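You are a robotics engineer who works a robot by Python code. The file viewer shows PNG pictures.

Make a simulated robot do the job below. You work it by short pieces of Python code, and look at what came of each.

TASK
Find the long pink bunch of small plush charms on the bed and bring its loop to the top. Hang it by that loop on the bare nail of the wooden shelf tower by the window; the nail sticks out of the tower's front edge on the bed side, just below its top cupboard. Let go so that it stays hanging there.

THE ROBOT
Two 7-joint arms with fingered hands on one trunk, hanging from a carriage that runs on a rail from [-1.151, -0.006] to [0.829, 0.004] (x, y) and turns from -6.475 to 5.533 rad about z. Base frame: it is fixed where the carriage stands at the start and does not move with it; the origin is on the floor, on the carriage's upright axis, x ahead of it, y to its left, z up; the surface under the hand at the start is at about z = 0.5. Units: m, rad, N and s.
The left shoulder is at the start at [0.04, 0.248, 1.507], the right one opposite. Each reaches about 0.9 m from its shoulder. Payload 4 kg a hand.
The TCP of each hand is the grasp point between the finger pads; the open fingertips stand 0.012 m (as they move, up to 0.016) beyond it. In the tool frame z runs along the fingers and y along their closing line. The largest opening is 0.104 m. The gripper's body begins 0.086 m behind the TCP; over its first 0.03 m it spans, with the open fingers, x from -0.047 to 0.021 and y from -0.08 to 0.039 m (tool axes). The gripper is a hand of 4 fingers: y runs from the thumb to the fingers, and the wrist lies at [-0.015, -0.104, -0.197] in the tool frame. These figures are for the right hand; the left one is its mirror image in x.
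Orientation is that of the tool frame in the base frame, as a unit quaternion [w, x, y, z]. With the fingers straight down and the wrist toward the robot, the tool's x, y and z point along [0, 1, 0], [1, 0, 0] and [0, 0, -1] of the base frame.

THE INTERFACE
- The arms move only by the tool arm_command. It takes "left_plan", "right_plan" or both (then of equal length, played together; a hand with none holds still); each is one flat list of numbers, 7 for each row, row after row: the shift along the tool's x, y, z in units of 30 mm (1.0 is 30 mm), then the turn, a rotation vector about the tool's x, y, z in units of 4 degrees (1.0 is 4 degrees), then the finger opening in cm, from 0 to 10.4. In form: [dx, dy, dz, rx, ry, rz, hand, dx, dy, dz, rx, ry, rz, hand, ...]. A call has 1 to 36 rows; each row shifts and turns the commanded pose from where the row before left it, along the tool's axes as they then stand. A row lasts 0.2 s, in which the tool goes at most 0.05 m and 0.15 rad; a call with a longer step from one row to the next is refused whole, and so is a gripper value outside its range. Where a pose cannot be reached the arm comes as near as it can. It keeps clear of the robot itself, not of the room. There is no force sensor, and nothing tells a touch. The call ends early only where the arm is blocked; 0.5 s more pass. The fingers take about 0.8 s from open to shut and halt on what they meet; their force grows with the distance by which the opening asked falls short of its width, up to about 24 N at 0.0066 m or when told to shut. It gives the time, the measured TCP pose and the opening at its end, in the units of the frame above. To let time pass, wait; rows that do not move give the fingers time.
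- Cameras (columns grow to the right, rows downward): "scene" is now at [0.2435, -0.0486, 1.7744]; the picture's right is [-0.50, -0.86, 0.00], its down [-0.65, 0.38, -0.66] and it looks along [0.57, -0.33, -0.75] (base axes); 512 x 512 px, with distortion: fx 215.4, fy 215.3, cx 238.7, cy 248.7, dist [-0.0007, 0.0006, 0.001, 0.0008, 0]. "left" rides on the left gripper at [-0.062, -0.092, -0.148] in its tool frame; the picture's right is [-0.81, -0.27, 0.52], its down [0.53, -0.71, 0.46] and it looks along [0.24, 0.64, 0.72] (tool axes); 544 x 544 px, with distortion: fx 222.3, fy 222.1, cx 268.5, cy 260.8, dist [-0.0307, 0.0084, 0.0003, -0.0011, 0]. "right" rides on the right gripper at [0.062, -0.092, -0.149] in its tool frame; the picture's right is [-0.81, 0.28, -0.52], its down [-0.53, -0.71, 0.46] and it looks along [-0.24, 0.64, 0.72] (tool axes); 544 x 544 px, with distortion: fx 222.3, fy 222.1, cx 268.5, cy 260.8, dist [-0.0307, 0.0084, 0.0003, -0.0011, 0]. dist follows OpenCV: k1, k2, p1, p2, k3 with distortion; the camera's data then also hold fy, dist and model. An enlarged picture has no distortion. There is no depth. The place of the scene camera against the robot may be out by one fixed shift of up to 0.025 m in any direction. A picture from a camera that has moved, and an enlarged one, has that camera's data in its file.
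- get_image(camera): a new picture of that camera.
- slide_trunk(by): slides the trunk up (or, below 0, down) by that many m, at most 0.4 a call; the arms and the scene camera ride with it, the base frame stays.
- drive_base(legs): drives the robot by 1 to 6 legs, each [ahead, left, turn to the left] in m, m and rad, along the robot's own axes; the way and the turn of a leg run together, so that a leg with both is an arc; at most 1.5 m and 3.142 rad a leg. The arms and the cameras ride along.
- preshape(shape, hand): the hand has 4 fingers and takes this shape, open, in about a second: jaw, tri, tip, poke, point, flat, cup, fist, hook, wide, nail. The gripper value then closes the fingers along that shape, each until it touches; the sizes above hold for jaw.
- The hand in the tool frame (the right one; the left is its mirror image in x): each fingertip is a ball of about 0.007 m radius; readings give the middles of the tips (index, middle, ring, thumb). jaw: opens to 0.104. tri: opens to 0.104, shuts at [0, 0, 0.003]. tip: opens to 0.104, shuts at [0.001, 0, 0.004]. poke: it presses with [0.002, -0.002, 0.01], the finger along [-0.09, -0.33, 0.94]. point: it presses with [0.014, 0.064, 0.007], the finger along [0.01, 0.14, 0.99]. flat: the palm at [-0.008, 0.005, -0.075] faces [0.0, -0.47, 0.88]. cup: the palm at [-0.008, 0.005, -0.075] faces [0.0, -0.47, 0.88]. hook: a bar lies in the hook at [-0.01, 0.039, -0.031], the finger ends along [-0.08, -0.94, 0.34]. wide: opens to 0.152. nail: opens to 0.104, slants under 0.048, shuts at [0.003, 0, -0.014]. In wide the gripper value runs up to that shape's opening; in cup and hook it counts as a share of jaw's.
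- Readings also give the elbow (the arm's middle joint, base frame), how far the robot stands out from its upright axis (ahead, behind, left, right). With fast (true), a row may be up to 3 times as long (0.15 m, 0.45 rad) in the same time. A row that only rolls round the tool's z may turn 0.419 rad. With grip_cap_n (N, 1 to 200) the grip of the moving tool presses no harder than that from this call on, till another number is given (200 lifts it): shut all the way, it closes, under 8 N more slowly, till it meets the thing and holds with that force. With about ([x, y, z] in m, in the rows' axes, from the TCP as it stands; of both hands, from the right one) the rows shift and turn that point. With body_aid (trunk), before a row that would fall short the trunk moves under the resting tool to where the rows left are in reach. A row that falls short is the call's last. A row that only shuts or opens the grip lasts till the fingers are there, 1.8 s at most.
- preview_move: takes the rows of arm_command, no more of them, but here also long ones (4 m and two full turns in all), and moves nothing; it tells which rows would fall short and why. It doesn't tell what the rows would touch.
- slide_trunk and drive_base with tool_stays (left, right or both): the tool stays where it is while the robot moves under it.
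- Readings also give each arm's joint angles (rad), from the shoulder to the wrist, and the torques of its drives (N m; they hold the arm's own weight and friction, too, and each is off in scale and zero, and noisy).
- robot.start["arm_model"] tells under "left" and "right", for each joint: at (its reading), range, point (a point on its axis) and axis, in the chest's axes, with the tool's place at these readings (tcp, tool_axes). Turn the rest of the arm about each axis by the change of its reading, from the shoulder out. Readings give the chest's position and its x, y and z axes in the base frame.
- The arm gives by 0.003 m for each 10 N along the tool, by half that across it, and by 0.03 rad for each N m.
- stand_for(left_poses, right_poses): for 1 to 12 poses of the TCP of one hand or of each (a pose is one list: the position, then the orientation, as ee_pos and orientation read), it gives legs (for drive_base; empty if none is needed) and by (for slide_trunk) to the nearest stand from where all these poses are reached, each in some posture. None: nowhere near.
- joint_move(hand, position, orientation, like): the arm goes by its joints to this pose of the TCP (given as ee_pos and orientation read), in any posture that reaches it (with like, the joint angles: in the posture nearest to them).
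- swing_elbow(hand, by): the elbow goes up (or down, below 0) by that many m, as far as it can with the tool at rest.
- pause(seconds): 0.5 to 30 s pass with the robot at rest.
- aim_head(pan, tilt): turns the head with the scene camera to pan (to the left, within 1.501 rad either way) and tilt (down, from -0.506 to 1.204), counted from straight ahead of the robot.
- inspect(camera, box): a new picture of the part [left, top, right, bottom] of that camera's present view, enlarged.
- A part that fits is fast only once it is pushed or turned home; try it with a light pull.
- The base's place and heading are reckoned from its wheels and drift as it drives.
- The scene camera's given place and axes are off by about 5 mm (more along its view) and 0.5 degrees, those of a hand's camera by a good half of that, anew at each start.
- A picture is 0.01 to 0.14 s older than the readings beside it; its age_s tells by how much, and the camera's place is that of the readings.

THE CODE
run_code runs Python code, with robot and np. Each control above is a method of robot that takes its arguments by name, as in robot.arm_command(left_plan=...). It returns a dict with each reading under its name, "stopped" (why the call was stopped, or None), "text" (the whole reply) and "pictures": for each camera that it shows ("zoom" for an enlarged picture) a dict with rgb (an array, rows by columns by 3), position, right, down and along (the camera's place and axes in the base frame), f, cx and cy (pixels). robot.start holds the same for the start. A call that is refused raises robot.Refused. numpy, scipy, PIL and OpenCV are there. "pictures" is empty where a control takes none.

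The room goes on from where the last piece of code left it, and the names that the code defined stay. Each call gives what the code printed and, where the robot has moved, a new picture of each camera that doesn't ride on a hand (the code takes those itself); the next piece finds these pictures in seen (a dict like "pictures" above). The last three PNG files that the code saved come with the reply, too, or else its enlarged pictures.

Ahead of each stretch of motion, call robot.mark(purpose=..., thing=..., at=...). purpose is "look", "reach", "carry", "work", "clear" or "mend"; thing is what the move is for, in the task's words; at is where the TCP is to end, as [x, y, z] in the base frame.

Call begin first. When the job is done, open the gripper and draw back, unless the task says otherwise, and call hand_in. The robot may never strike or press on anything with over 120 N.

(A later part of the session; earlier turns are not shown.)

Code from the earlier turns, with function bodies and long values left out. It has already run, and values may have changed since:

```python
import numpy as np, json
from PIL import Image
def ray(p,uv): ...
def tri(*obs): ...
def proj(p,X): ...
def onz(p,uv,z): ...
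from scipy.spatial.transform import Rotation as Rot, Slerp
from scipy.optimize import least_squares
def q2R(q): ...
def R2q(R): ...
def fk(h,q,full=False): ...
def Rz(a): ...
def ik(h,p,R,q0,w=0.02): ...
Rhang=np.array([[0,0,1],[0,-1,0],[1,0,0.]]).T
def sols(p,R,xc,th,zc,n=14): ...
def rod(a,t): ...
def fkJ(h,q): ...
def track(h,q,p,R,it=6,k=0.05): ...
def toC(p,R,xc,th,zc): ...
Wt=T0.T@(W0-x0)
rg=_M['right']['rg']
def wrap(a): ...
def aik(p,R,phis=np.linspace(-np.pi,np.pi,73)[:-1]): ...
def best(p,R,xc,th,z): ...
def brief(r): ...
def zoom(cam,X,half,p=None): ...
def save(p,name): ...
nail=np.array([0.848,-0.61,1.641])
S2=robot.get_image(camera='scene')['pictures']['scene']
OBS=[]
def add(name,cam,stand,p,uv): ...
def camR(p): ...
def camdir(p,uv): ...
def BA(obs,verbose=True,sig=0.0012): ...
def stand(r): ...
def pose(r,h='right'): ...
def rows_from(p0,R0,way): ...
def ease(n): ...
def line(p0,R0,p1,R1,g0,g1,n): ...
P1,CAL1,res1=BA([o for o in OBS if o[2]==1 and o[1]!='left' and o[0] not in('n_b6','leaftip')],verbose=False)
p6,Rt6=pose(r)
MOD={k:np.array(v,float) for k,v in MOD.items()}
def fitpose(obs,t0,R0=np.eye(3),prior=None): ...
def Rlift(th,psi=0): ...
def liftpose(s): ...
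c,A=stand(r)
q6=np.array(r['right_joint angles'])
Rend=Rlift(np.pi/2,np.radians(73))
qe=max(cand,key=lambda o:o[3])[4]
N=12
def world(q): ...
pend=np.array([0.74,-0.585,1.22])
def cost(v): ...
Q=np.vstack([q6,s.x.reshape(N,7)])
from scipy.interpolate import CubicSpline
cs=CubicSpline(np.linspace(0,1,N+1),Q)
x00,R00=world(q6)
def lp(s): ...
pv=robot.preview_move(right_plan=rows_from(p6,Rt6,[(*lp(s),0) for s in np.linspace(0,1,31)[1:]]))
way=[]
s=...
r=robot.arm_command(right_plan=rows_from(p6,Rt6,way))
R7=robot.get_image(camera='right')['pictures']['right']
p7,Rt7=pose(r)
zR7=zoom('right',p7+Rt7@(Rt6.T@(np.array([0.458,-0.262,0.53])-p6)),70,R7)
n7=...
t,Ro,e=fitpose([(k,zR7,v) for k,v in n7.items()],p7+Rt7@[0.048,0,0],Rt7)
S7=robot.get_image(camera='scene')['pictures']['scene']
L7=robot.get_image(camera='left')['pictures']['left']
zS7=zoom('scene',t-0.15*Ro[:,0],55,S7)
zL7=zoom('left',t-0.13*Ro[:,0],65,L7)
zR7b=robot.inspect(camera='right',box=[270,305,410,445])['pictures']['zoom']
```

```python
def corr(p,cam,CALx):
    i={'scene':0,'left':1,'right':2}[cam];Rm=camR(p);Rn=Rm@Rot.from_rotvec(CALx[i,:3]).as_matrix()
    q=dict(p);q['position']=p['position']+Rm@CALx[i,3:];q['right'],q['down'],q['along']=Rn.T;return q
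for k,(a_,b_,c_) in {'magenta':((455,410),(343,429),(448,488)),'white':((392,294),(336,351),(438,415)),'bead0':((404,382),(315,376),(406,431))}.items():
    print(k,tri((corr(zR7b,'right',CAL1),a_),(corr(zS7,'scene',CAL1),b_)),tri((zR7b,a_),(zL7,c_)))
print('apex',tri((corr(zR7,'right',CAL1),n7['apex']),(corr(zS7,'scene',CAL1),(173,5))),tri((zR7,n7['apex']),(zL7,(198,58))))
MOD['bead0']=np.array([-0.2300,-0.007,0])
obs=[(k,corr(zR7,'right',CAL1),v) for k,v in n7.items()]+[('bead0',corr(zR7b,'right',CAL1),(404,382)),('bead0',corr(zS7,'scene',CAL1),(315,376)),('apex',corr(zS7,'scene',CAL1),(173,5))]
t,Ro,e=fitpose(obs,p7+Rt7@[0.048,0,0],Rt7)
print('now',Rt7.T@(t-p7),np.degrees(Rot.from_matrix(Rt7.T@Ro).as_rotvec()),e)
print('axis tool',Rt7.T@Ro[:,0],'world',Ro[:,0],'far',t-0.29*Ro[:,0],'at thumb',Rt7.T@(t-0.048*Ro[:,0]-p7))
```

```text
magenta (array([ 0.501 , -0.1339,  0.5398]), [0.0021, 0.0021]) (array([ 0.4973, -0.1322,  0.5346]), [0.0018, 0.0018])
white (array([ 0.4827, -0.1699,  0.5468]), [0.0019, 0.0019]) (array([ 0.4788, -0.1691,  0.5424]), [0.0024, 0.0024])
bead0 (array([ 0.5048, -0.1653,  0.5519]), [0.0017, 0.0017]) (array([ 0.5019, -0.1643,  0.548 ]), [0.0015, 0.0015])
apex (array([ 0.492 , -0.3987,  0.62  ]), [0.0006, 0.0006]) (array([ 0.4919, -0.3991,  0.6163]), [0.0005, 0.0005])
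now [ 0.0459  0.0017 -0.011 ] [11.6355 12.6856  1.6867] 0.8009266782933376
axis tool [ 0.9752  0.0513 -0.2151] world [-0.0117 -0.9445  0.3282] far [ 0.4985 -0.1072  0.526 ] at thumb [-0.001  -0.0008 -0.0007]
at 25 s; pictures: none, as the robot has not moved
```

```python
Rrel=Rt7.T@Ro; trel=Rt7.T@(t-p7); arel=Rrel[:,0]; mrel=trel-0.262*arel
print('mag z now',(p7+Rt7@mrel))
mz0=(p7+Rt7@mrel)[2]
q7=np.array(r['right_joint angles']);c,A=stand(r)
th0=np.arcsin((Rt7@arel)[2])
NA=8
ths=np.linspace(th0,np.radians(84),NA+1)
def mzf(th): return mz0+np.hypot(0.034*np.sin(th),0.022*np.cos(th))-np.hypot(0.034*np.sin(th0),0.022*np.cos(th0))+0.002*(th>th0+1e-6)
Rend=Rhang@Rrel.T
pend=np.array([0.74,-0.595,1.20]);NB=5
def costA(v):
    Q=np.vstack([q7,v.reshape(-1,7)]);W=[world(q) for q in Q];X=np.array([w[0] for w in W]);Rs=[w[1] for w in W]
    M=np.array([x+R@mrel for x,R in W]);ax=np.array([R@arel for R in Rs])
    e=[1.0*np.diff(Q,axis=0).ravel(),2*np.diff(Q,2,axis=0).ravel(),4*np.diff(X,axis=0).ravel(),12*np.diff(X,2,axis=0).ravel()]
    e.append(8*np.maximum(0,0.27-(Q[1:]-rg[:,0])).ravel());e.append(8*np.maximum(0,0.27-(rg[:,1]-Q[1:])).ravel())
    e.append(np.concatenate([2*Rot.from_matrix(Rs[i].T@Rs[i+1]).as_rotvec() for i in range(len(Q)-1)]))
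    e.append(200*(M[1:NA+1,2]-mzf(ths[1:])));e.append(20*(np.arccos(np.clip(ax[1:NA+1,2],-1,1))-(np.pi/2-ths[1:])))
    e.append(6*np.diff(M[:NA+1,:2],axis=0).ravel())
    e.append(40*np.maximum(0,M[:NA+1,0]-0.54));e.append(40*np.maximum(0,-0.47-M[:NA+1,1]))
    e.append(10*ax[NA+1:,:2].ravel())
    e.append(100*(X[-1]-pend));e.append(15*Rot.from_matrix(Rs[-1].T@Rend).as_rotvec())
    e.append(50*np.maximum(0,X[:,0]-0.74))
    return np.concatenate(e)
s=least_squares(costA,np.array([q7+(qe-q7)*t_ for t_ in np.linspace(0,1,NA+NB+1)[1:]]).ravel(),max_nfev=80)
QA=np.vstack([q7,s.x.reshape(-1,7)])
for q in QA:
    x,R=world(q);print(q.round(2),x.round(3),(R@arel).round(2),(x+R@mrel).round(3),R[:,2].round(2))
```

```text
mag z now [ 0.4982 -0.1337  0.5352]
[ 0.98  0.76 -2.1   1.87 -2.54  1.4   0.09] [ 0.493 -0.336  0.605] [-0.01 -0.94  0.33] [ 0.497 -0.133  0.535] [ 0.19 -0.11 -0.97]
[ 1.01  0.92 -1.94  1.8  -2.63  1.02 -0.18] [ 0.504 -0.45   0.633] [ 0.03 -0.89  0.45] [ 0.498 -0.257  0.539] [ 0.47 -0.18 -0.87]
[ 0.95  1.01 -1.78  1.69 -2.63  0.64 -0.46] [ 0.509 -0.519  0.662] [ 0.09 -0.82  0.57] [ 0.489 -0.343  0.54 ] [ 0.67 -0.17 -0.73]
[ 0.86  1.06 -1.63  1.63 -2.6   0.35 -0.67] [ 0.511 -0.546  0.689] [ 0.12 -0.72  0.69] [ 0.486 -0.392  0.542] [ 0.79 -0.14 -0.6 ]
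[ 0.74  1.1  -1.5   1.6  -2.57  0.13 -0.84] [ 0.513 -0.549  0.711] [ 0.11 -0.61  0.78] [ 0.489 -0.416  0.544] [ 0.87 -0.12 -0.49]
[ 0.61  1.13 -1.39  1.6  -2.55 -0.07 -0.99] [ 0.516 -0.538  0.73 ] [ 0.09 -0.5   0.86] [ 0.496 -0.43   0.545] [ 0.92 -0.09 -0.39]
[ 0.49  1.14 -1.28  1.6  -2.54 -0.23 -1.12] [ 0.521 -0.52   0.745] [ 0.06 -0.37  0.93] [ 0.507 -0.439  0.546] [ 0.95 -0.06 -0.32]
[ 0.38  1.12 -1.19  1.6  -2.55 -0.37 -1.25] [ 0.532 -0.503  0.755] [ 0.04 -0.24  0.97] [ 0.522 -0.451  0.547] [ 0.96 -0.03 -0.27]
[ 0.31  1.08 -1.11  1.59 -2.59 -0.44 -1.38] [ 0.552 -0.495  0.761] [ 0.05 -0.1   0.99] [ 0.541 -0.472  0.548] [ 0.96 -0.02 -0.26]
[ 0.31  1.05 -1.03  1.67 -2.59 -0.39 -1.42] [ 0.588 -0.511  0.811] [ 0.01 -0.01  1.  ] [ 0.585 -0.508  0.596] [ 0.97 -0.02 -0.22]
[ 0.39  1.04 -0.96  1.81 -2.58 -0.19 -1.38] [ 0.63  -0.538  0.885] [-0.  0.  1.] [ 0.629 -0.538  0.67 ] [ 0.98 -0.02 -0.21]
[ 0.53  1.   -0.89  1.95 -2.57  0.09 -1.3 ] [ 0.672 -0.566  0.979] [-0. -0.  1.] [ 0.671 -0.565  0.764] [ 0.98 -0.05 -0.21]
[ 0.72  0.91 -0.84  2.04 -2.55  0.41 -1.2 ] [ 0.709 -0.586  1.086] [ 0. -0.  1.] [ 0.708 -0.585  0.871] [ 0.97 -0.11 -0.22]
[ 0.95  0.77 -0.79  2.06 -2.55  0.76 -1.11] [ 0.74  -0.595  1.2  ] [-0.  0.  1.] [ 0.739 -0.594  0.985] [ 0.96 -0.2  -0.21]
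at 25 s; pictures: none, as the robot has not moved
```

```python
def costB(v):
    Q=np.vstack([q7,v.reshape(-1,7)]);W=[world(q) for q in Q]
    M=np.array([x+R@mrel for x,R in W])
    return np.r_[costA(v),8*np.maximum(0,0.35-Q[1:,5]),22*np.diff(M[:NA+1,:2],axis=0).ravel()]
s=least_squares(costB,QA[1:].ravel(),max_nfev=80)
QB=np.vstack([q7,s.x.reshape(-1,7)])
for q in QB:
    x,R=world(q);print(q.round(2),x.round(3),(R@arel).round(2),(x+R@mrel).round(3),R[:,2].round(2))
csB=CubicSpline(np.arange(len(QB)),QB)
x00,R00=world(q7)
def lpB(k):
    x,R=world(csB(k));return x+(p7-x00)*(1-k/13),R
pv=robot.preview_move(right_plan=rows_from(p7,Rt7,[(*lpB(k),0) for k in np.linspace(0,13,35)[1:]]));print(pv['text'])
```

```text
[ 0.98  0.76 -2.1   1.87 -2.54  1.4   0.09] [ 0.493 -0.336  0.605] [-0.01 -0.94  0.33] [ 0.497 -0.133  0.535] [ 0.19 -0.11 -0.97]
[ 0.92  0.98 -1.9   1.87 -2.69  0.87 -0.31] [ 0.535 -0.405  0.629] [ 0.14 -0.89  0.42] [ 0.505 -0.213  0.539] [ 0.59 -0.05 -0.81]
[ 0.77  1.06 -1.67  1.83 -2.64  0.52 -0.67] [ 0.56  -0.438  0.661] [ 0.22 -0.79  0.57] [ 0.512 -0.267  0.54 ] [ 0.77  0.03 -0.64]
[ 0.56  1.08 -1.39  1.82 -2.59  0.39 -0.93] [ 0.573 -0.456  0.689] [ 0.24 -0.68  0.69] [ 0.52  -0.308  0.542] [ 0.82  0.04 -0.57]
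[ 0.29  1.05 -1.04  1.83 -2.57  0.35 -1.18] [ 0.581 -0.47   0.711] [ 0.25 -0.57  0.78] [ 0.527 -0.347  0.544] [ 0.84  0.01 -0.54]
[-0.01  0.92 -0.66  1.85 -2.57  0.35 -1.45] [ 0.583 -0.481  0.73 ] [ 0.23 -0.45  0.86] [ 0.533 -0.384  0.545] [ 0.86 -0.07 -0.51]
[-0.26  0.67 -0.32  1.88 -2.58  0.34 -1.75] [ 0.576 -0.491  0.744] [ 0.17 -0.34  0.92] [ 0.538 -0.417  0.546] [ 0.86 -0.21 -0.47]
[-0.39  0.37 -0.11  1.89 -2.58  0.29 -2.02] [ 0.564 -0.498  0.754] [ 0.1  -0.24  0.97] [ 0.541 -0.446  0.547] [ 0.82 -0.39 -0.41]
[-0.41  0.2  -0.04  1.87 -2.58  0.2  -2.16] [ 0.56  -0.507  0.761] [ 0.05 -0.16  0.99] [ 0.548 -0.473  0.549] [ 0.78 -0.52 -0.34]
[-0.29  0.26 -0.09  1.95 -2.59  0.28 -2.07] [ 0.591 -0.545  0.842] [ 0.02 -0.06  1.  ] [ 0.586 -0.531  0.628] [ 0.84 -0.48 -0.26]
[-0.06  0.46 -0.22  1.99 -2.59  0.37 -1.85] [ 0.632 -0.577  0.929] [ 0. -0.  1.] [ 0.631 -0.575  0.714] [ 0.91 -0.36 -0.22]
[ 0.24  0.64 -0.4   2.02 -2.59  0.49 -1.57] [ 0.672 -0.596  1.018] [-0.  0.  1.] [ 0.672 -0.595  0.803] [ 0.94 -0.25 -0.21]
[ 0.59  0.74 -0.61  2.05 -2.58  0.62 -1.32] [ 0.708 -0.601  1.109] [ 0. -0.  1.] [ 0.707 -0.6    0.894] [ 0.96 -0.2  -0.22]
[ 0.96  0.77 -0.8   2.07 -2.56  0.76 -1.09] [ 0.74  -0.595  1.2  ] [-0.  0.  1.] [ 0.739 -0.594  0.985] [ 0.96 -0.2  -0.21]
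every row is in reach
right fingertips at the last pose, as now bent (base frame): [[0.74, -0.601, 1.205], [0.737, -0.604, 1.189], [0.729, -0.6, 1.172], [0.74, -0.588, 1.199]]
at 25 s; pictures: scene
```

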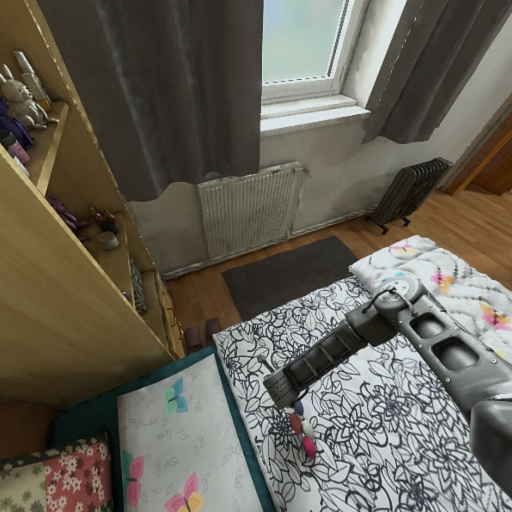

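```python
print([onz(S2,uv,0.53).round(2) for uv in [(215,352),(240,440),(262,510)]],[onz(S2,uv,0.5).round(2) for uv in [(214,337),(350,276)]])
ks=9*ease(24)
way=[(*lpB(k),0) for k in ks]
rows=np.array(rows_from(p7,Rt7,way)).reshape(-1,7)
print(np.linalg.norm(rows[:,:3],axis=1).max()*0.03,np.radians(np.linalg.norm(rows[:,3:6],axis=1).max()*4))
r=robot.arm_command(right_plan=rows.ravel().tolist());brief(r);print(r['right_fingertips'])
R8=robot.get_image(camera='right')['pictures']['right']
p8,Rt8=pose(r)
zR8=zoom('right',p8+Rt8@(Rt6.T@(np.array([0.458,-0.262,0.53])-p6)),70,R8)
save(R8,'a.png');save(zR8,'b.png')
```

```text
[array([ 0.68, -0.52,  0.53]), array([ 0.69, -0.23,  0.53]), array([ 0.69, -0.08,  0.53])] [array([ 0.66, -0.59,  0.5 ]), array([-0.11, -0.61,  0.5 ])]
0.027611321002261362 0.15095212017749343
stopped None
time 30.4
right_ee_pos [0.5898, -0.5437, 0.8413]
right_orientation [0.159, 0.768, -0.202, 0.586]
right_width 0.0012
right_joint angles [-0.293, 0.241, -0.068, 1.95, -2.555, 0.288, -2.126]
right_elbow [0.384, -0.0166, 0.8844]
left_ee_pos [0.7008, -0.4571, 1.4974]
robot x, y, heading [0.7016, 0.0064, -1.442]
chest position [0.7054, 0.0035, 1.1972]
head pan, tilt [-0.527, 0.855]
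[[0.0039, 0.0039, 0.0018], [-0.0115, 0.0052, 0.0034], [-0.0269, 0.0008, -0.0011], [0.0005, -0.0071, 0.0015]]
at 30 s; pictures: scene, a.png, b.png
```

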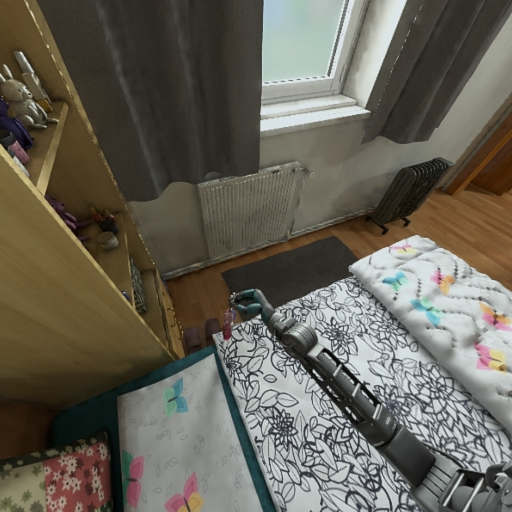

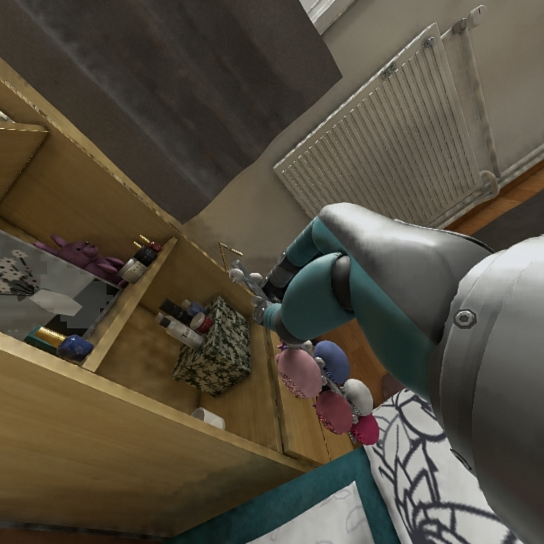

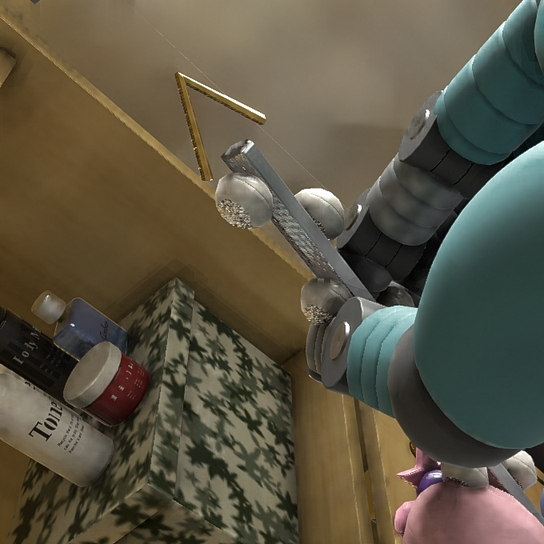

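```python
S8=robot.get_image(camera='scene')['pictures']['scene'];L8=robot.get_image(camera='left')['pictures']['left']
zS8=zoom('scene',p8+[0,0,-0.06],32,S8);zL8=zoom('left',p8+[0,0,-0.05],35,L8)
zR8b=robot.inspect(camera='right',box=[260,320,400,460])['pictures']['zoom']
n8={'apex':(178,74),'endA':(207,180),'endB':(264,120),'strandtip':(237,152),'bead_top':(245,200),'bead_top2':(317,214),'b3':(326,303)}
t,Ro,e=fitpose([(k,corr(zR8,'right',CAL1),v) for k,v in n8.items()],p8+Rt8@[0.048,0,0],Rt8@Rrel)
print('now',Rt8.T@(t-p8),np.degrees(Rot.from_matrix(Rt8.T@Ro).as_rotvec()),e)
print('axis tool',Rt8.T@Ro[:,0],'world',Ro[:,0],'normal',Ro[:,2],'far',t-0.29*Ro[:,0],'at thumb',Rt8.T@(t-0.048*Ro[:,0]-p8))
save(zR8b,'a.png');save(zS8,'b.png');save(zL8,'c.png')
```

```text
now [ 0.041   0.0091 -0.0141] [ 4.0752 15.1402 13.8434] 0.333867855802646
axis tool [ 0.9366  0.2456 -0.2499] world [-0.1147 -0.209   0.9712] normal [ 0.886  -0.4636  0.0049] far [ 0.6162 -0.4893  0.603 ] at thumb [-0.0039 -0.0027 -0.0021]
at 30 s; pictures: a.png, b.png, c.png
```

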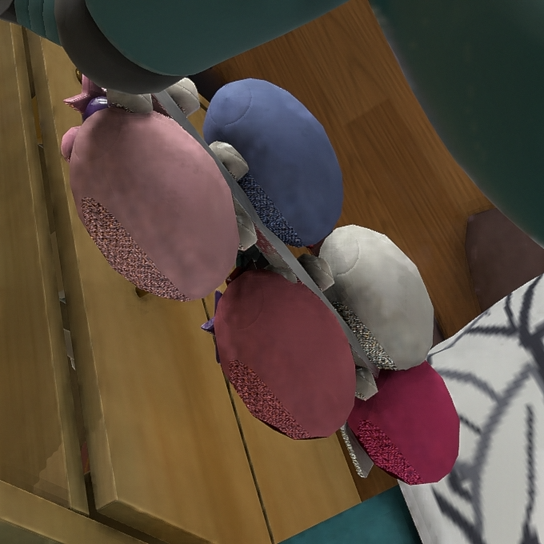

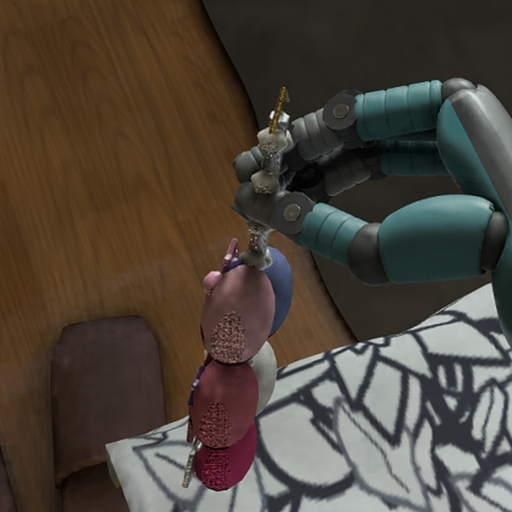

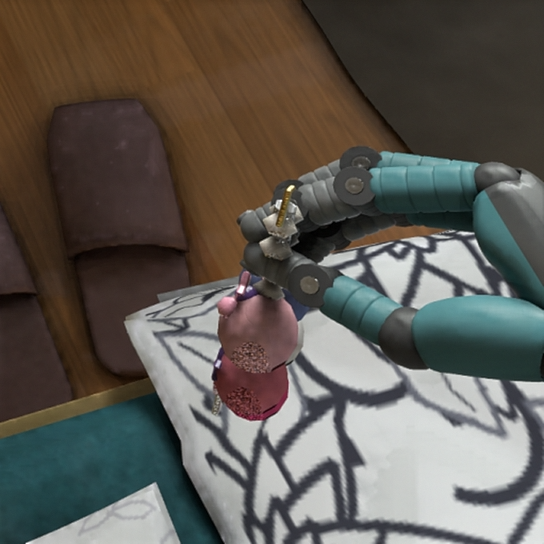

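```python
cS=lambda p:corr(p,'scene',CAL1);cR=lambda p:corr(p,'right',CAL1)
obs=[(k,cR(zR8),v) for k,v in n8.items()]+[('bead0',cR(zR8b),(364,382))]+[(k,cS(zS8),v) for k,v in {'apex':(284,88),'endA':(273,133),'bead_top':(273,141),'b3':(264,183)}.items()]
t,Ro,e=fitpose(obs,p8+Rt8@[0.048,0,0],Rt8@Rrel)
print('now',Rt8.T@(t-p8),np.degrees(Rot.from_matrix(Rt8.T@Ro).as_rotvec()),e)
print('axis tool',Rt8.T@Ro[:,0],'world',Ro[:,0],'normal',Ro[:,2],'far',t-0.29*Ro[:,0],'at thumb',Rt8.T@(t-0.043*Ro[:,0]-p8))
for k,p,uv in obs: print(k,uv,proj(p,t+Ro@MOD[k]).round(0))
print('mag',tri((cR(zR8b),(403,420)),(cS(zS8),(225,450))),t-0.262*Ro[:,0])
Rrel=Rt8.T@Ro;trel=Rt8.T@(t-p8)
Rend=Rhang@Rrel.T
print(Rend.round(2))
c,A=stand(r)
for pe,dz in (([0.74,-0.595,1.20],0),([0.845,-0.60,1.585],0.35),([0.845,-0.60,1.585],0.42)):
  for yaw in (0,-15,-30):
    cand=[o for o in aik(A.T@(np.array(pe)-c-[0,0,dz]),A.T@Rz(np.radians(yaw))@Rend,phis=np.radians(np.arange(-40,70,10))) if o[1]==0 and o[2]==1 and o[4][4]<0]
    b=max(cand,key=lambda o:o[3]) if cand else None
    print(pe,dz,yaw,b and (round(np.degrees(b[0])),round(b[3],2),b[4].round(2)))
```

```text
now [ 0.0416  0.0089 -0.0166] [ 4.5588 19.8258  9.0789] 1.2585629086307089
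axis tool [ 0.9285  0.1681 -0.3311] world [-0.146  -0.1016  0.9841] normal [ 0.8889 -0.4501  0.0854] far [ 0.6234 -0.5192  0.6005] at thumb [ 0.0016  0.0017 -0.0023]
apex (178, 74) [184.  71.]
endA (207, 180) [214. 176.]
endB (264, 120) [261. 110.]
strandtip (237, 152) [240. 143.]
bead_top (245, 200) [247. 194.]
bead_top2 (317, 214) [315. 201.]
b3 (326, 303) [329. 297.]
bead0 (364, 382) [363. 383.]
apex (284, 88) [276.  90.]
endA (273, 133) [271. 142.]
bead_top (273, 141) [270. 146.]
b3 (264, 183) [264. 191.]
mag (array([ 0.6192, -0.522 ,  0.6345]), [0.0052, 0.0052]) [ 0.6194 -0.522   0.628 ]
[[ 0.34 -0.05  0.94]
 [ 0.14 -0.98 -0.1 ]
 [ 0.93  0.17 -0.33]]
[0.74, -0.595, 1.2] 0 0 (10, np.float64(0.51), array([ 1.05,  0.81, -0.86,  2.  , -2.31,  0.67, -1.42]))
[0.74, -0.595, 1.2] 0 -15 (10, np.float64(0.12), array([ 1.07,  0.76, -0.91,  2.12, -2.74,  0.96, -1.03]))
[0.74, -0.595, 1.2] 0 -30 (-40, np.float64(0.08), array([ 2.14,  0.69, -2.05,  2.15, -2.78,  1.12, -0.09]))
[0.845, -0.6, 1.585] 0.35 0 (10, np.float64(0.38), array([ 1.28,  0.54, -1.03,  1.83, -2.48,  0.77, -1.24]))
[0.845, -0.6, 1.585] 0.35 -15 (-30, np.float64(0.14), array([ 1.95,  0.55, -1.79,  1.91, -2.72,  0.87, -0.33]))
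[0.845, -0.6, 1.585] 0.35 -30 (-40, np.float64(0.22), array([ 2.08,  0.39, -1.89,  1.9 , -2.64,  1.19, -0.15]))
[0.845, -0.6, 1.585] 0.42 0 (30, np.float64(0.26), array([ 0.86,  0.36, -0.72,  1.86, -2.61,  0.83, -1.56]))
[0.845, -0.6, 1.585] 0.42 -15 None
[0.845, -0.6, 1.585] 0.42 -30 (-40, np.float64(0.03), array([ 1.9 ,  0.39, -1.89,  1.93, -2.83,  1.25, -0.1 ]))
at 30 s; pictures: none, as the robot has not moved
```

```python
r=robot.slide_trunk(by=0.35);brief(r);print(r['right_fingertips'])
p9,Rt9=pose(r)
R9=robot.get_image(camera='right')['pictures']['right'];S9=robot.get_image(camera='scene')['pictures']['scene']
zR9=zoom('right',p9+Rt9@(Rt6.T@(np.array([0.458,-0.262,0.53])-p6)),70,R9)
zS9n=zoom('scene',[0.847,-0.605,1.645],25,S9)
print(proj(R9,nail))
save(zR9,'a.png');save(zS9n,'b.png');save(R9,'c.png')
```

```text
stopped None
time 35.2
right_ee_pos [0.5898, -0.5449, 1.1895]
right_orientation [0.159, 0.768, -0.202, 0.586]
right_width 0.002
right_joint angles [-0.29, 0.244, -0.072, 1.948, -2.567, 0.288, -2.108]
right_elbow [0.3806, -0.0174, 1.2347]
left_ee_pos [0.7004, -0.4569, 1.8473]
robot x, y, heading [0.7016, 0.0064, -1.442]
chest position [0.7057, 0.0045, 1.5455]
head pan, tilt [-0.527, 0.855]
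[[0.005, 0.0015, 0.0018], [-0.0077, 0.0043, 0.0031], [-0.0278, 0.0008, -0.0003], [0.0001, -0.0076, 0.002]]
[-4042.862   -826.6872]
at 35 s; pictures: scene, a.png, b.png, c.png
```

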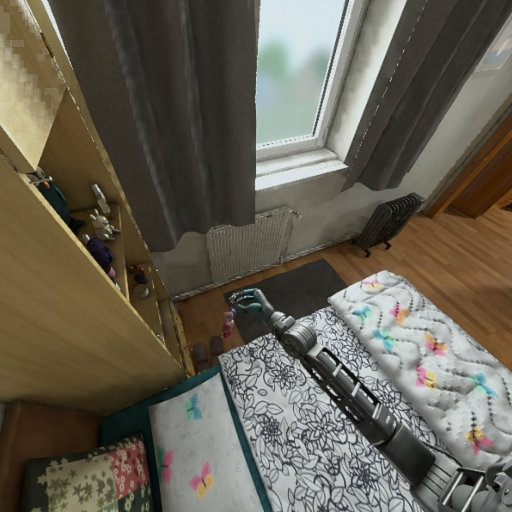

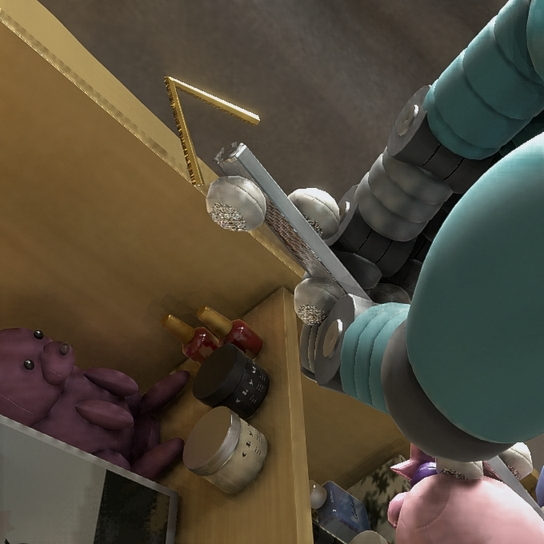

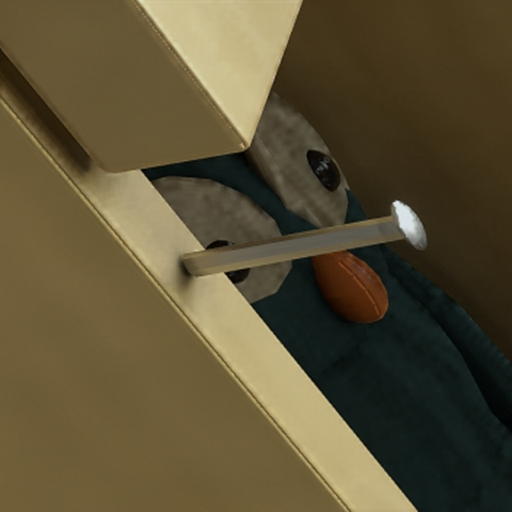

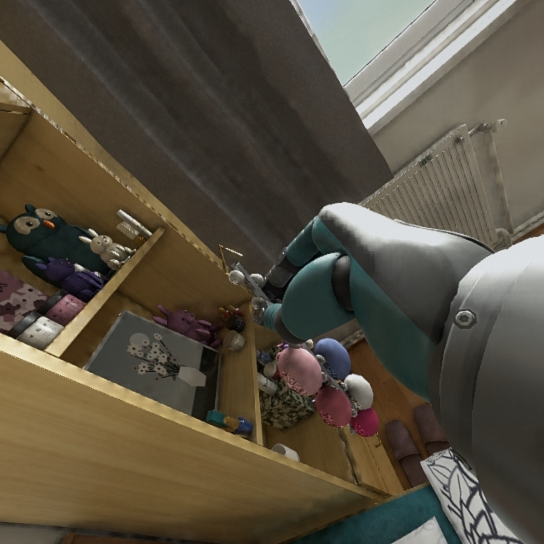

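```python
add('root','scene',1,zS9n,(188,265));add('head','scene',1,zS9n,(409,225));add('door','scene',1,zS9n,(246,150))
sel=lambda:[o for o in OBS if o[2]==1 and o[1]!='left' and o[0] not in('n_b6','leaftip')]
P1,CAL1,res1=BA(sel(),verbose=False);print(P1['root'],P1['head'],P1['door'])
n9={'apex':(167,79),'endA':(199,185),'endB':(258,122),'strandtip':(229,154),'bead_top':(236,203),'bead_top2':(313,215),'b3':(321,302)}
zR9b=robot.inspect(camera='right',box=[260,320,400,460])['pictures']['zoom']
t,Ro,e=fitpose([(k,cR(zR9),v) for k,v in n9.items()],p9+Rt9@trel,Rt9@Rrel)
print('single',Rt9.T@(t-p9),np.degrees(Rot.from_matrix(Rt9.T@Ro).as_rotvec()),e)
Rrel=Rot.from_rotvec(np.radians([4.5,19,8.5])).as_matrix();trel=np.array([0.042,0.0075,-0.0155])
crel=trel+Rrel@np.array([0.0055,0,0])   # centre of the loop's opening, tool frame
Robj=Rot.from_rotvec([0,np.radians(7),0]).as_matrix()@Rhang
Rt=Robj@Rrel.T
pc=P1['head']+[-0.045,0,0];ptar=pc-Rt@crel
print(ptar,Robj[:,0],Robj[:,2])
sl=Slerp([0,1],Rot.from_matrix([Rt9,Rt]))
way=[]
for s_ in ease(18):
    pp=p9+(ptar-p9)*np.array([s_,min(1,1.25*s_-0.25*s_**3),1-(1-s_)**1.3])
    way.append((pp,sl(min(1,s_)).as_matrix(),0))
rows=rows_from(p9,Rt9,way)
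print(robot.preview_move(right_plan=rows)['text'])
```

```text
[ 0.8587 -0.6186  1.641 ] [ 0.8321 -0.6189  1.6407] [ 0.8413 -0.614   1.6571]
single [ 0.0424  0.0083 -0.0133] [ 1.241  12.7559 13.7582] 0.3983315714226361
[ 0.782  -0.6186  1.59  ] [0.1219 0.     0.9925] [ 0.9925  0.     -0.1219]
every row is in reach
right fingertips at the last pose, as now bent (base frame): [[0.787, -0.619, 1.595], [0.782, -0.624, 1.583], [0.771, -0.623, 1.566], [0.785, -0.611, 1.589]]
at 35 s; pictures: scene, 093_zoom.png
```

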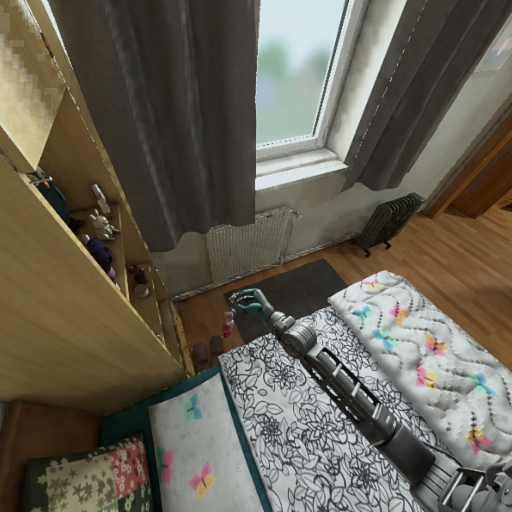

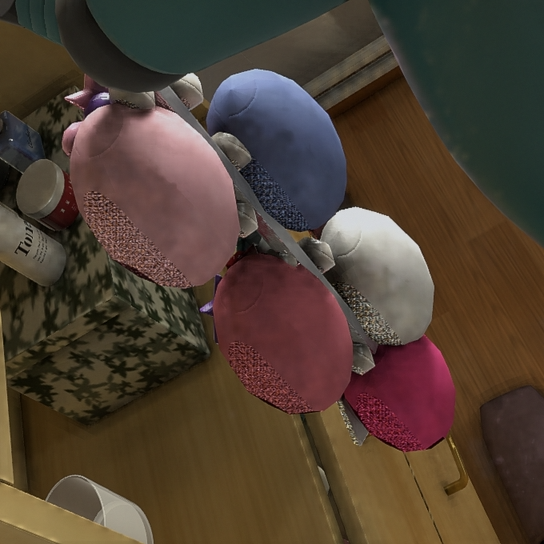

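```python
zS9=zoom('scene',p9+[0,0,-0.06],32,S9)
obs=[(k,cR(zR9),v) for k,v in n9.items()]+[('bead0',cR(zR9b),(362,358))]
t,Ro,e=fitpose(obs,p9+Rt9@trel,Rt9@Rrel)
print(Rt9.T@(t-p9),np.degrees(Rot.from_matrix(Rt9.T@Ro).as_rotvec()),e,'axis',Ro[:,0],'normal',Ro[:,2])
Rrel=Rt9.T@Ro;trel=Rt9.T@(t-p9);crel=trel+Rrel@np.array([0.0055,0,0])
yaw=-np.arctan2(Ro[1,2],Ro[0,2]);print(np.degrees(yaw))
Rt=Rz(yaw)@Rt9
pc=np.array([0.788,-0.612,1.642]);ptar=pc-Rt@crel
sl=Slerp([0,1],Rot.from_matrix([Rt9,Rt]))
way=[]
for s_ in np.linspace(0,1,21)[1:]:
    s_=3*s_**2-2*s_**3
    pp=p9+(ptar-p9)*np.array([s_,min(1,1.25*s_-0.25*s_**3),1-(1-s_)**1.3])
    way.append((pp,sl(min(1,s_)).as_matrix(),0))
rows=rows_from(p9,Rt9,way)
pv=robot.preview_move(right_plan=rows)['text'];print(pv)
if 'every row is in reach' in pv:
    r=robot.arm_command(right_plan=rows);brief(r);print(r['right_fingertips'])
    p10,Rt10=pose(r)
    R10=robot.get_image(camera='right')['pictures']['right'];S10=robot.get_image(camera='scene')['pictures']['scene']
    zR10=zoom('right',pc+[0.025,0,-0.012],60,R10);zS10=zoom('scene',pc+[0.025,0,-0.015],42,S10)
    save(R10,'a.png');save(zR10,'b.png');save(zS10,'c.png')
```

```text
[ 0.0431  0.0049 -0.0179] [-2.7653 19.6741  7.8851] 0.6040851029330859 axis [-0.1307 -0.0621  0.9895] normal [ 0.8285 -0.5551  0.0745]
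33.82275883484631
every row is in reach
right fingertips at the last pose, as now bent (base frame): [[0.798, -0.607, 1.596], [0.796, -0.611, 1.583], [0.788, -0.607, 1.564], [0.796, -0.599, 1.591]]
stopped None
time 39.8
right_ee_pos [0.7949, -0.6065, 1.591]
right_orientation [-0.017, 0.795, 0.031, 0.605]
right_width 0.0
right_joint angles [0.885, 0.244, -0.384, 1.787, -2.227, 1.105, -1.845]
right_elbow [0.4307, -0.3412, 1.3676]
left_ee_pos [0.7016, -0.4564, 1.8481]
robot x, y, heading [0.7016, 0.0064, -1.442]
chest position [0.7062, 0.0026, 1.5484]
head pan, tilt [-0.527, 0.855]
[[0.0102, -0.0011, 0.0023], [-0.0118, 0.0046, 0.003], [-0.0275, -0.0003, -0.0009], [0.0006, -0.0055, 0.0024]]
at 40 s; pictures: scene, a.png, b.png, c.png
```

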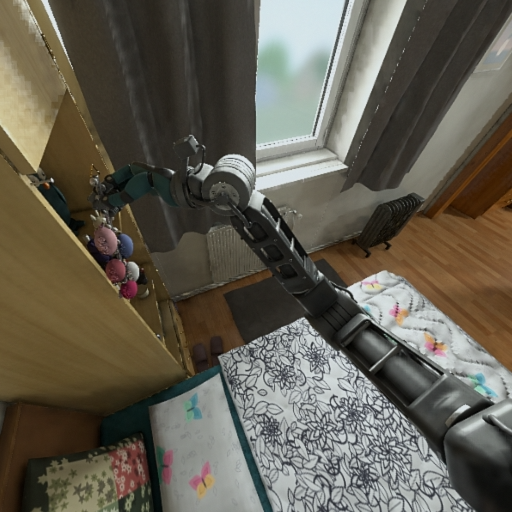

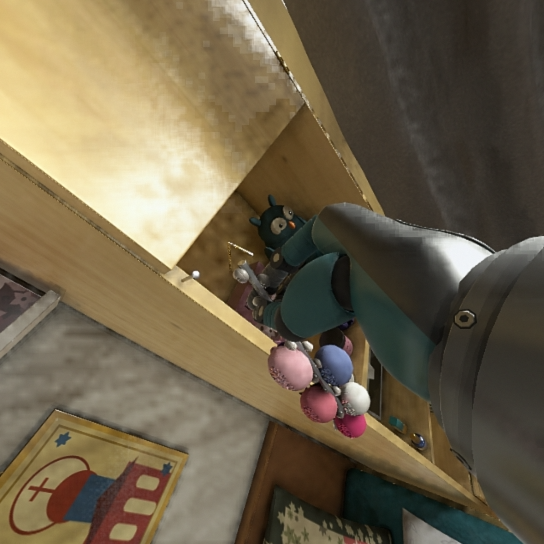

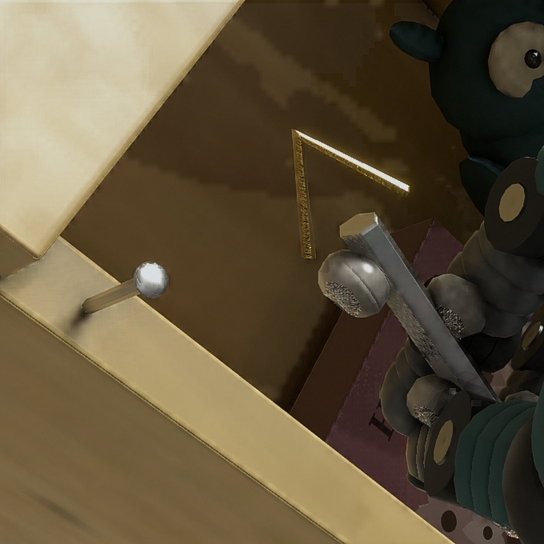

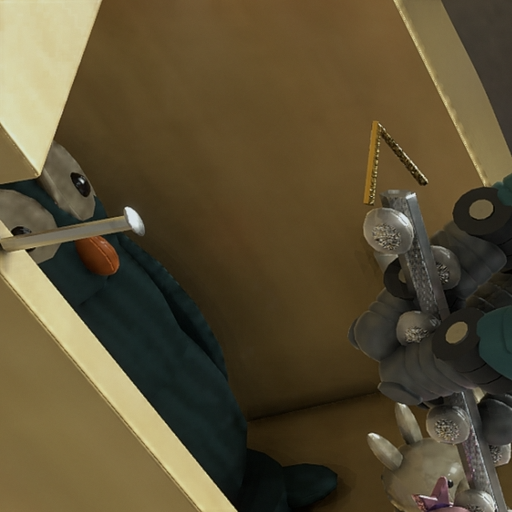

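```python
zR10a=robot.inspect(camera='right',box=[170,225,260,315])['pictures']['zoom']
zR10b=robot.inspect(camera='right',box=[250,320,390,460])['pictures']['zoom']
zS10b=robot.inspect(camera='scene',box=[70,175,170,305])['pictures']['zoom']
def up(p,f=2): return np.array(Image.fromarray(p['rgb']).resize((p['rgb'].shape[1]*f,p['rgb'].shape[0]*f),Image.LANCZOS))
save(up(zR10a),'a.png');save(zR10b,'b.png');save(up(zS10b),'c.png');print(zS10b['rgb'].shape)
```

```text
(512, 512, 3)
at 40 s; pictures: a.png, b.png, c.png
```

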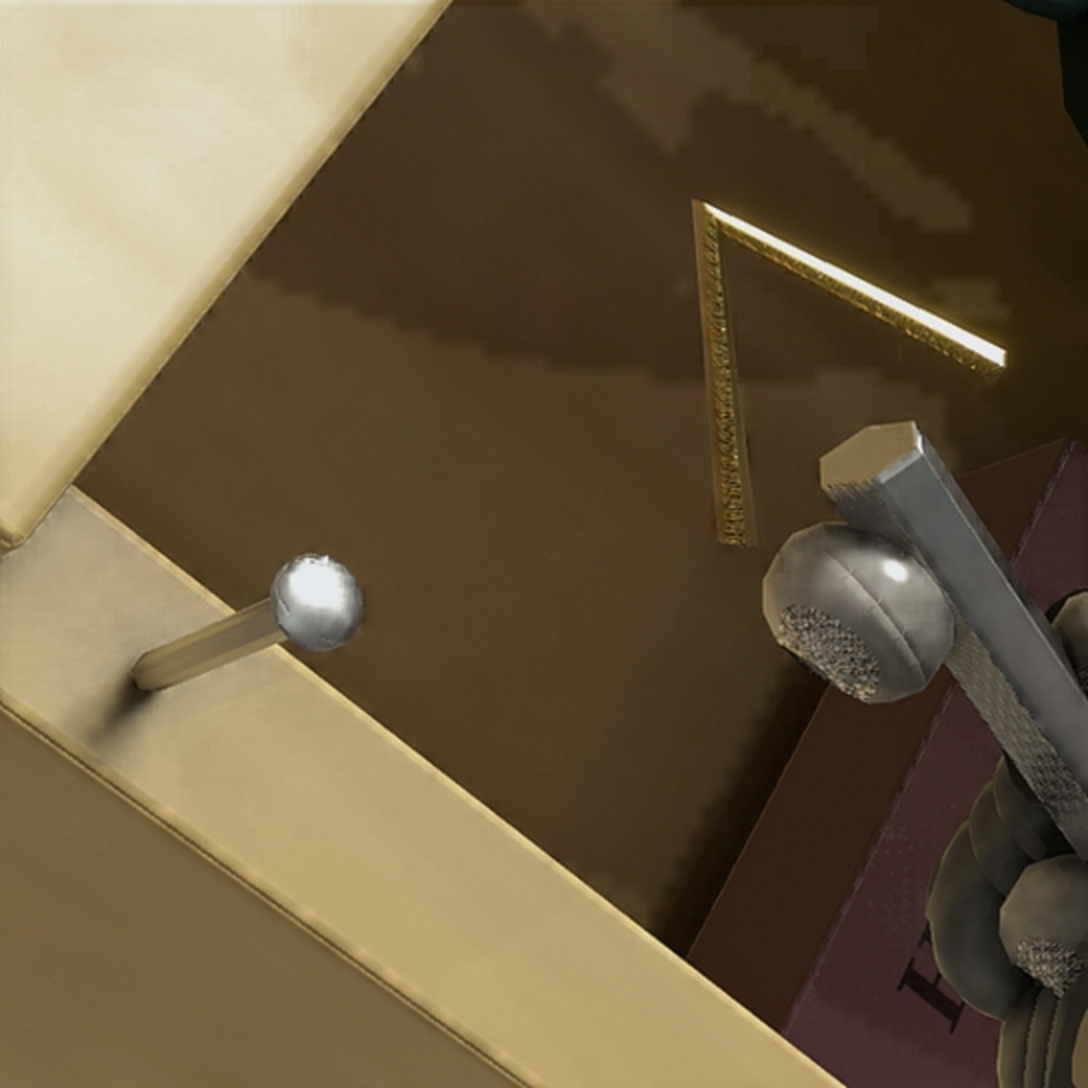

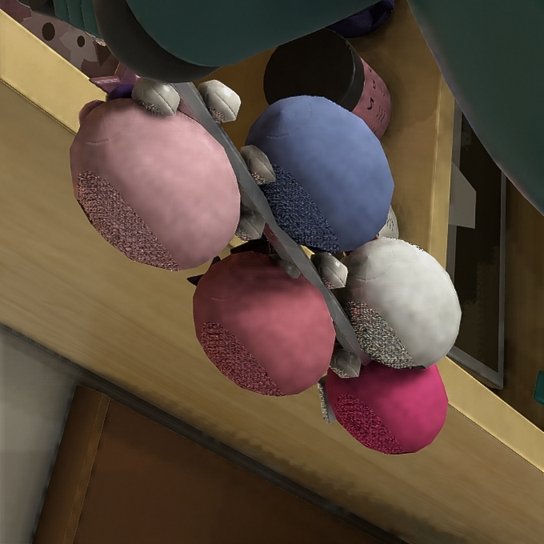

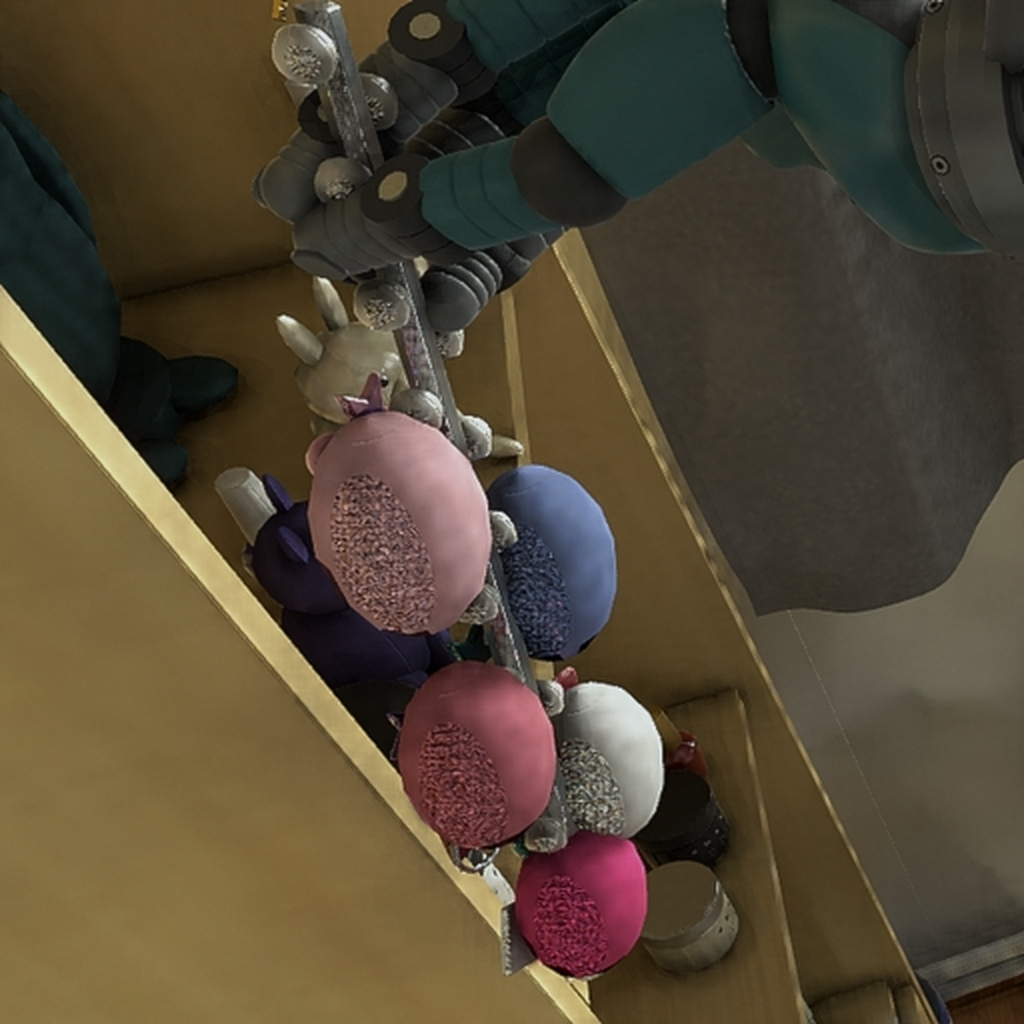

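```python
h=lambda u,v:((u+0.5)/2-0.5,(v+0.5)/2-0.5)
r10={'head':h(317,602),'root':h(147,673),'door':h(14,541),'h_apex':h(703,207),'h_endA':h(737,544),'h_endB':h(998,368),'h_strandtip':h(870,455),'h_bead_top':h(858,612)}
s10={'head':(134,221),'root':(3,243),'door':(40,175),'h_apex':(377,123),'h_endA':(369,204),'h_endB':(425,181),'h_strandtip':(398,194),'h_bead_top':(388,231)}
for k in r10:
    add(k,'right',1,zR10a,r10[k])
    if k!='root': add(k,'scene',1,zS10,s10[k])
add('h_bead0','right',1,zR10b,(345,362));add('h_bead0','scene',1,zS10b,h(546,833))
add('h_b7','right',1,zR10b,(155,96));add('h_b7','scene',1,zS10b,h(418,410))
add('h_b8','right',1,zR10b,(219,101));add('h_b8','scene',1,zS10b,h(472,436))
add('h_b3','right',1,zR10,(432,399));add('h_b3','scene',1,zS10,(416,329))
P1,CAL1,res1=BA(sel(),verbose=False);print(CAL1,np.sqrt((res1**2).mean()))
print([(o[0],o[1],round(e*1000,1)) for o,e in zip(sel(),res1) if e>0.002])
for k in P1:
    if k.startswith('h') or k in('root','door'): print(k,P1[k],Rt10.T@(P1[k]-p10))
MOD['b7']=np.array([-0.0913,-0.007,0]);MOD['b8']=np.array([-0.1054,0.007,0])
obs=[(o[0][2:],corr(o[3],o[1],CAL1),o[4]) for o in OBS if o[0].startswith('h_')]
t,Ro,e=fitpose(obs,p10+Rt10@trel,Rt10@Rrel)
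print(Rt10.T@(t-p10),np.degrees(Rot.from_matrix(Rt10.T@Ro).as_rotvec()),e,'axis',Ro[:,0],'normal',Ro[:,2])
for tp in r['right_fingertips']: print(p10+Rt10@np.array(tp),Ro.T@(p10+Rt10@np.array(tp)-t))
```

```text
[[ 0.0006  0.0045  0.0051 -0.0048 -0.0015  0.0018]
 [-0.      0.      0.     -0.      0.     -0.    ]
 [-0.0078  0.013   0.0004 -0.0041 -0.0054  0.0012]] 0.0012240446274554334
[('door', 'right', np.float64(2.3)), ('n_apex', 'right', np.float64(3.1)), ('n_endA', 'right', np.float64(2.5)), ('n_endB', 'right', np.float64(2.8)), ('n_strandtip', 'right', np.float64(3.0)), ('n_bead_top2', 'right', np.float64(2.0)), ('n_b4', 'right', np.float64(2.6)), ('leaf4', 'right', np.float64(5.9)), ('leaf5', 'right', np.float64(2.2)), ('n_apex', 'right', np.float64(2.0)), ('n_b4', 'right', np.float64(2.1)), ('leaf3', 'right', np.float64(2.4)), ('h_bead0', 'scene', np.float64(3.0))]
door [ 0.8366 -0.6004  1.6635] [ 0.0811 -0.0024  0.0211]
h_apex [ 0.771  -0.6086  1.6586] [ 0.0588  0.0011 -0.0412]
h_b3 [ 0.7847 -0.5986  1.6104] [ 0.0162 -0.0084 -0.0145]
h_b7 [ 0.7931 -0.5912  1.5566] [-0.0332 -0.0157  0.0084]
h_b8 [ 0.7881 -0.5978  1.5408] [-0.0499 -0.0096  0.0074]
h_bead0 [ 0.8164 -0.5738  1.4232] [-0.1551 -0.0328  0.0675]
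h_bead_top [ 0.7793 -0.6017  1.6356] [ 0.0389 -0.0054 -0.0265]
h_endA [ 0.7796 -0.6001  1.6439] [ 0.0471 -0.0069 -0.0284]
h_endB [ 0.7683 -0.6124  1.6405] [ 0.0405  0.0046 -0.0392]
h_strandtip [ 0.7741 -0.6065  1.642 ] [ 0.0436 -0.0009 -0.0336]
head [ 0.8282 -0.6062  1.6471] [0.0629 0.0026 0.0171]
root [ 0.8543 -0.6061  1.6471] [0.0698 0.0044 0.0421]
[ 0.0438 -0.0005 -0.0337] [-37.4068  23.1147  14.82  ] 0.8346333283593185 axis [-0.1796 -0.1092  0.9777] normal [ 0.8124 -0.577   0.0848]
[ 0.7997 -0.605   1.6002] [-0.0458 -0.0077  0.0162]
[ 0.795  -0.6112  1.5789] [-0.0652  0.0041  0.0141]
[ 0.7867 -0.607   1.5647] [-0.078   0.008   0.0038]
[ 0.797  -0.6008  1.5909] [-0.0549 -0.0078  0.0108]
at 40 s; pictures: none, as the robot has not moved
```

```python
Rrel=Rt10.T@Ro;trel=Rt10.T@(t-p10);crel=trel+Rrel@np.array([0.0055,0,0])
Robj=Rot.from_rotvec([0,np.radians(5),0]).as_matrix()@Rz(np.radians(-10))@Rhang
Rt=Robj@Rrel.T
pc0=p10+Rt10@crel;pc=np.array([0.810,-0.6055,1.647])
sl=Slerp([0,1],Rot.from_matrix([Rt10,Rt]))
print(np.degrees(Rot.from_matrix(Rt@Rt10.T).as_rotvec()),Rt[:,2],pc-Rt@crel,[ (pc-Rt@crel+Rt@np.array(x)).round(3) for x in r['right_fingertips']],pc-Rt@crel+Rt@Wt,pc-Rt@crel+Rt@[0.062,-0.092,-0.149])
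way=[]
for s_ in ease(8):
    RR=sl(min(1,s_)).as_matrix();way.append((pc0+(pc-pc0)*s_-RR@crel,RR,0))
rows=rows_from(p10,Rt10,way)
pv=robot.preview_move(right_plan=rows)['text'];print(pv)
def look(tag):
    global Rf,Sf,zRa,zRb,zSa,zSb
    Rf=robot.get_image(camera='right')['pictures']['right'];Sf=robot.get_image(camera='scene')['pictures']['scene']
    pp,RR=pose(r);cc=pp+RR@crel
    zRa=zoom('right',(cc+P1['head'])/2+[0,0,-0.004],45,Rf);zSa=zoom('scene',(cc+P1['head'])/2+[0.008,0,-0.008],36,Sf)
    zRb=robot.inspect(camera='right',box=[235,290,405,460])['pictures']['zoom'];zSb=zoom('scene',cc+[0,0,-0.11],70,Sf)
    save(up(zRa),'a.png');save(up(zSa),'b.png');save(np.hstack([zRb['rgb'][:512],zSb['rgb']]),'c.png')
if 'every row is in reach' in pv:
    r=robot.arm_command(right_plan=rows);brief(r);print(r['right_fingertips']);look(11)
```

```text
[-7.3792 13.7468 25.1965] [ 0.7616  0.4011 -0.509 ] [ 0.8173 -0.6056  1.5868] [array([ 0.823, -0.601,  1.594]), array([ 0.817, -0.612,  1.575]), array([ 0.805, -0.614,  1.564]), array([ 0.817, -0.6  ,  1.586])] [ 0.6089 -0.5989  1.6678] [ 0.6837 -0.5671  1.71  ]
every row is in reach
right fingertips at the last pose, as now bent (base frame): [[0.823, -0.6, 1.595], [0.816, -0.61, 1.576], [0.805, -0.613, 1.564], [0.816, -0.598, 1.587]]
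stopped None
time 41.7
right_ee_pos [0.8177, -0.605, 1.5872]
right_orientation [-0.102, 0.833, 0.244, 0.487]
right_width 0.0
right_joint angles [1.161, 0.213, -0.476, 1.363, -1.754, 1.278, -2.457]
right_elbow [0.4497, -0.378, 1.444]
left_ee_pos [0.7017, -0.4564, 1.8482]
robot x, y, heading [0.7016, 0.0064, -1.442]
chest position [0.7071, 0.0031, 1.5473]
head pan, tilt [-0.527, 0.855]
[[0.0068, 0.0005, 0.0028], [-0.0135, 0.0024, 0.0021], [-0.0269, -0.0011, -0.0017], [0.0, -0.006, 0.0016]]
at 42 s; pictures: scene, a.png, b.png, c.png
```

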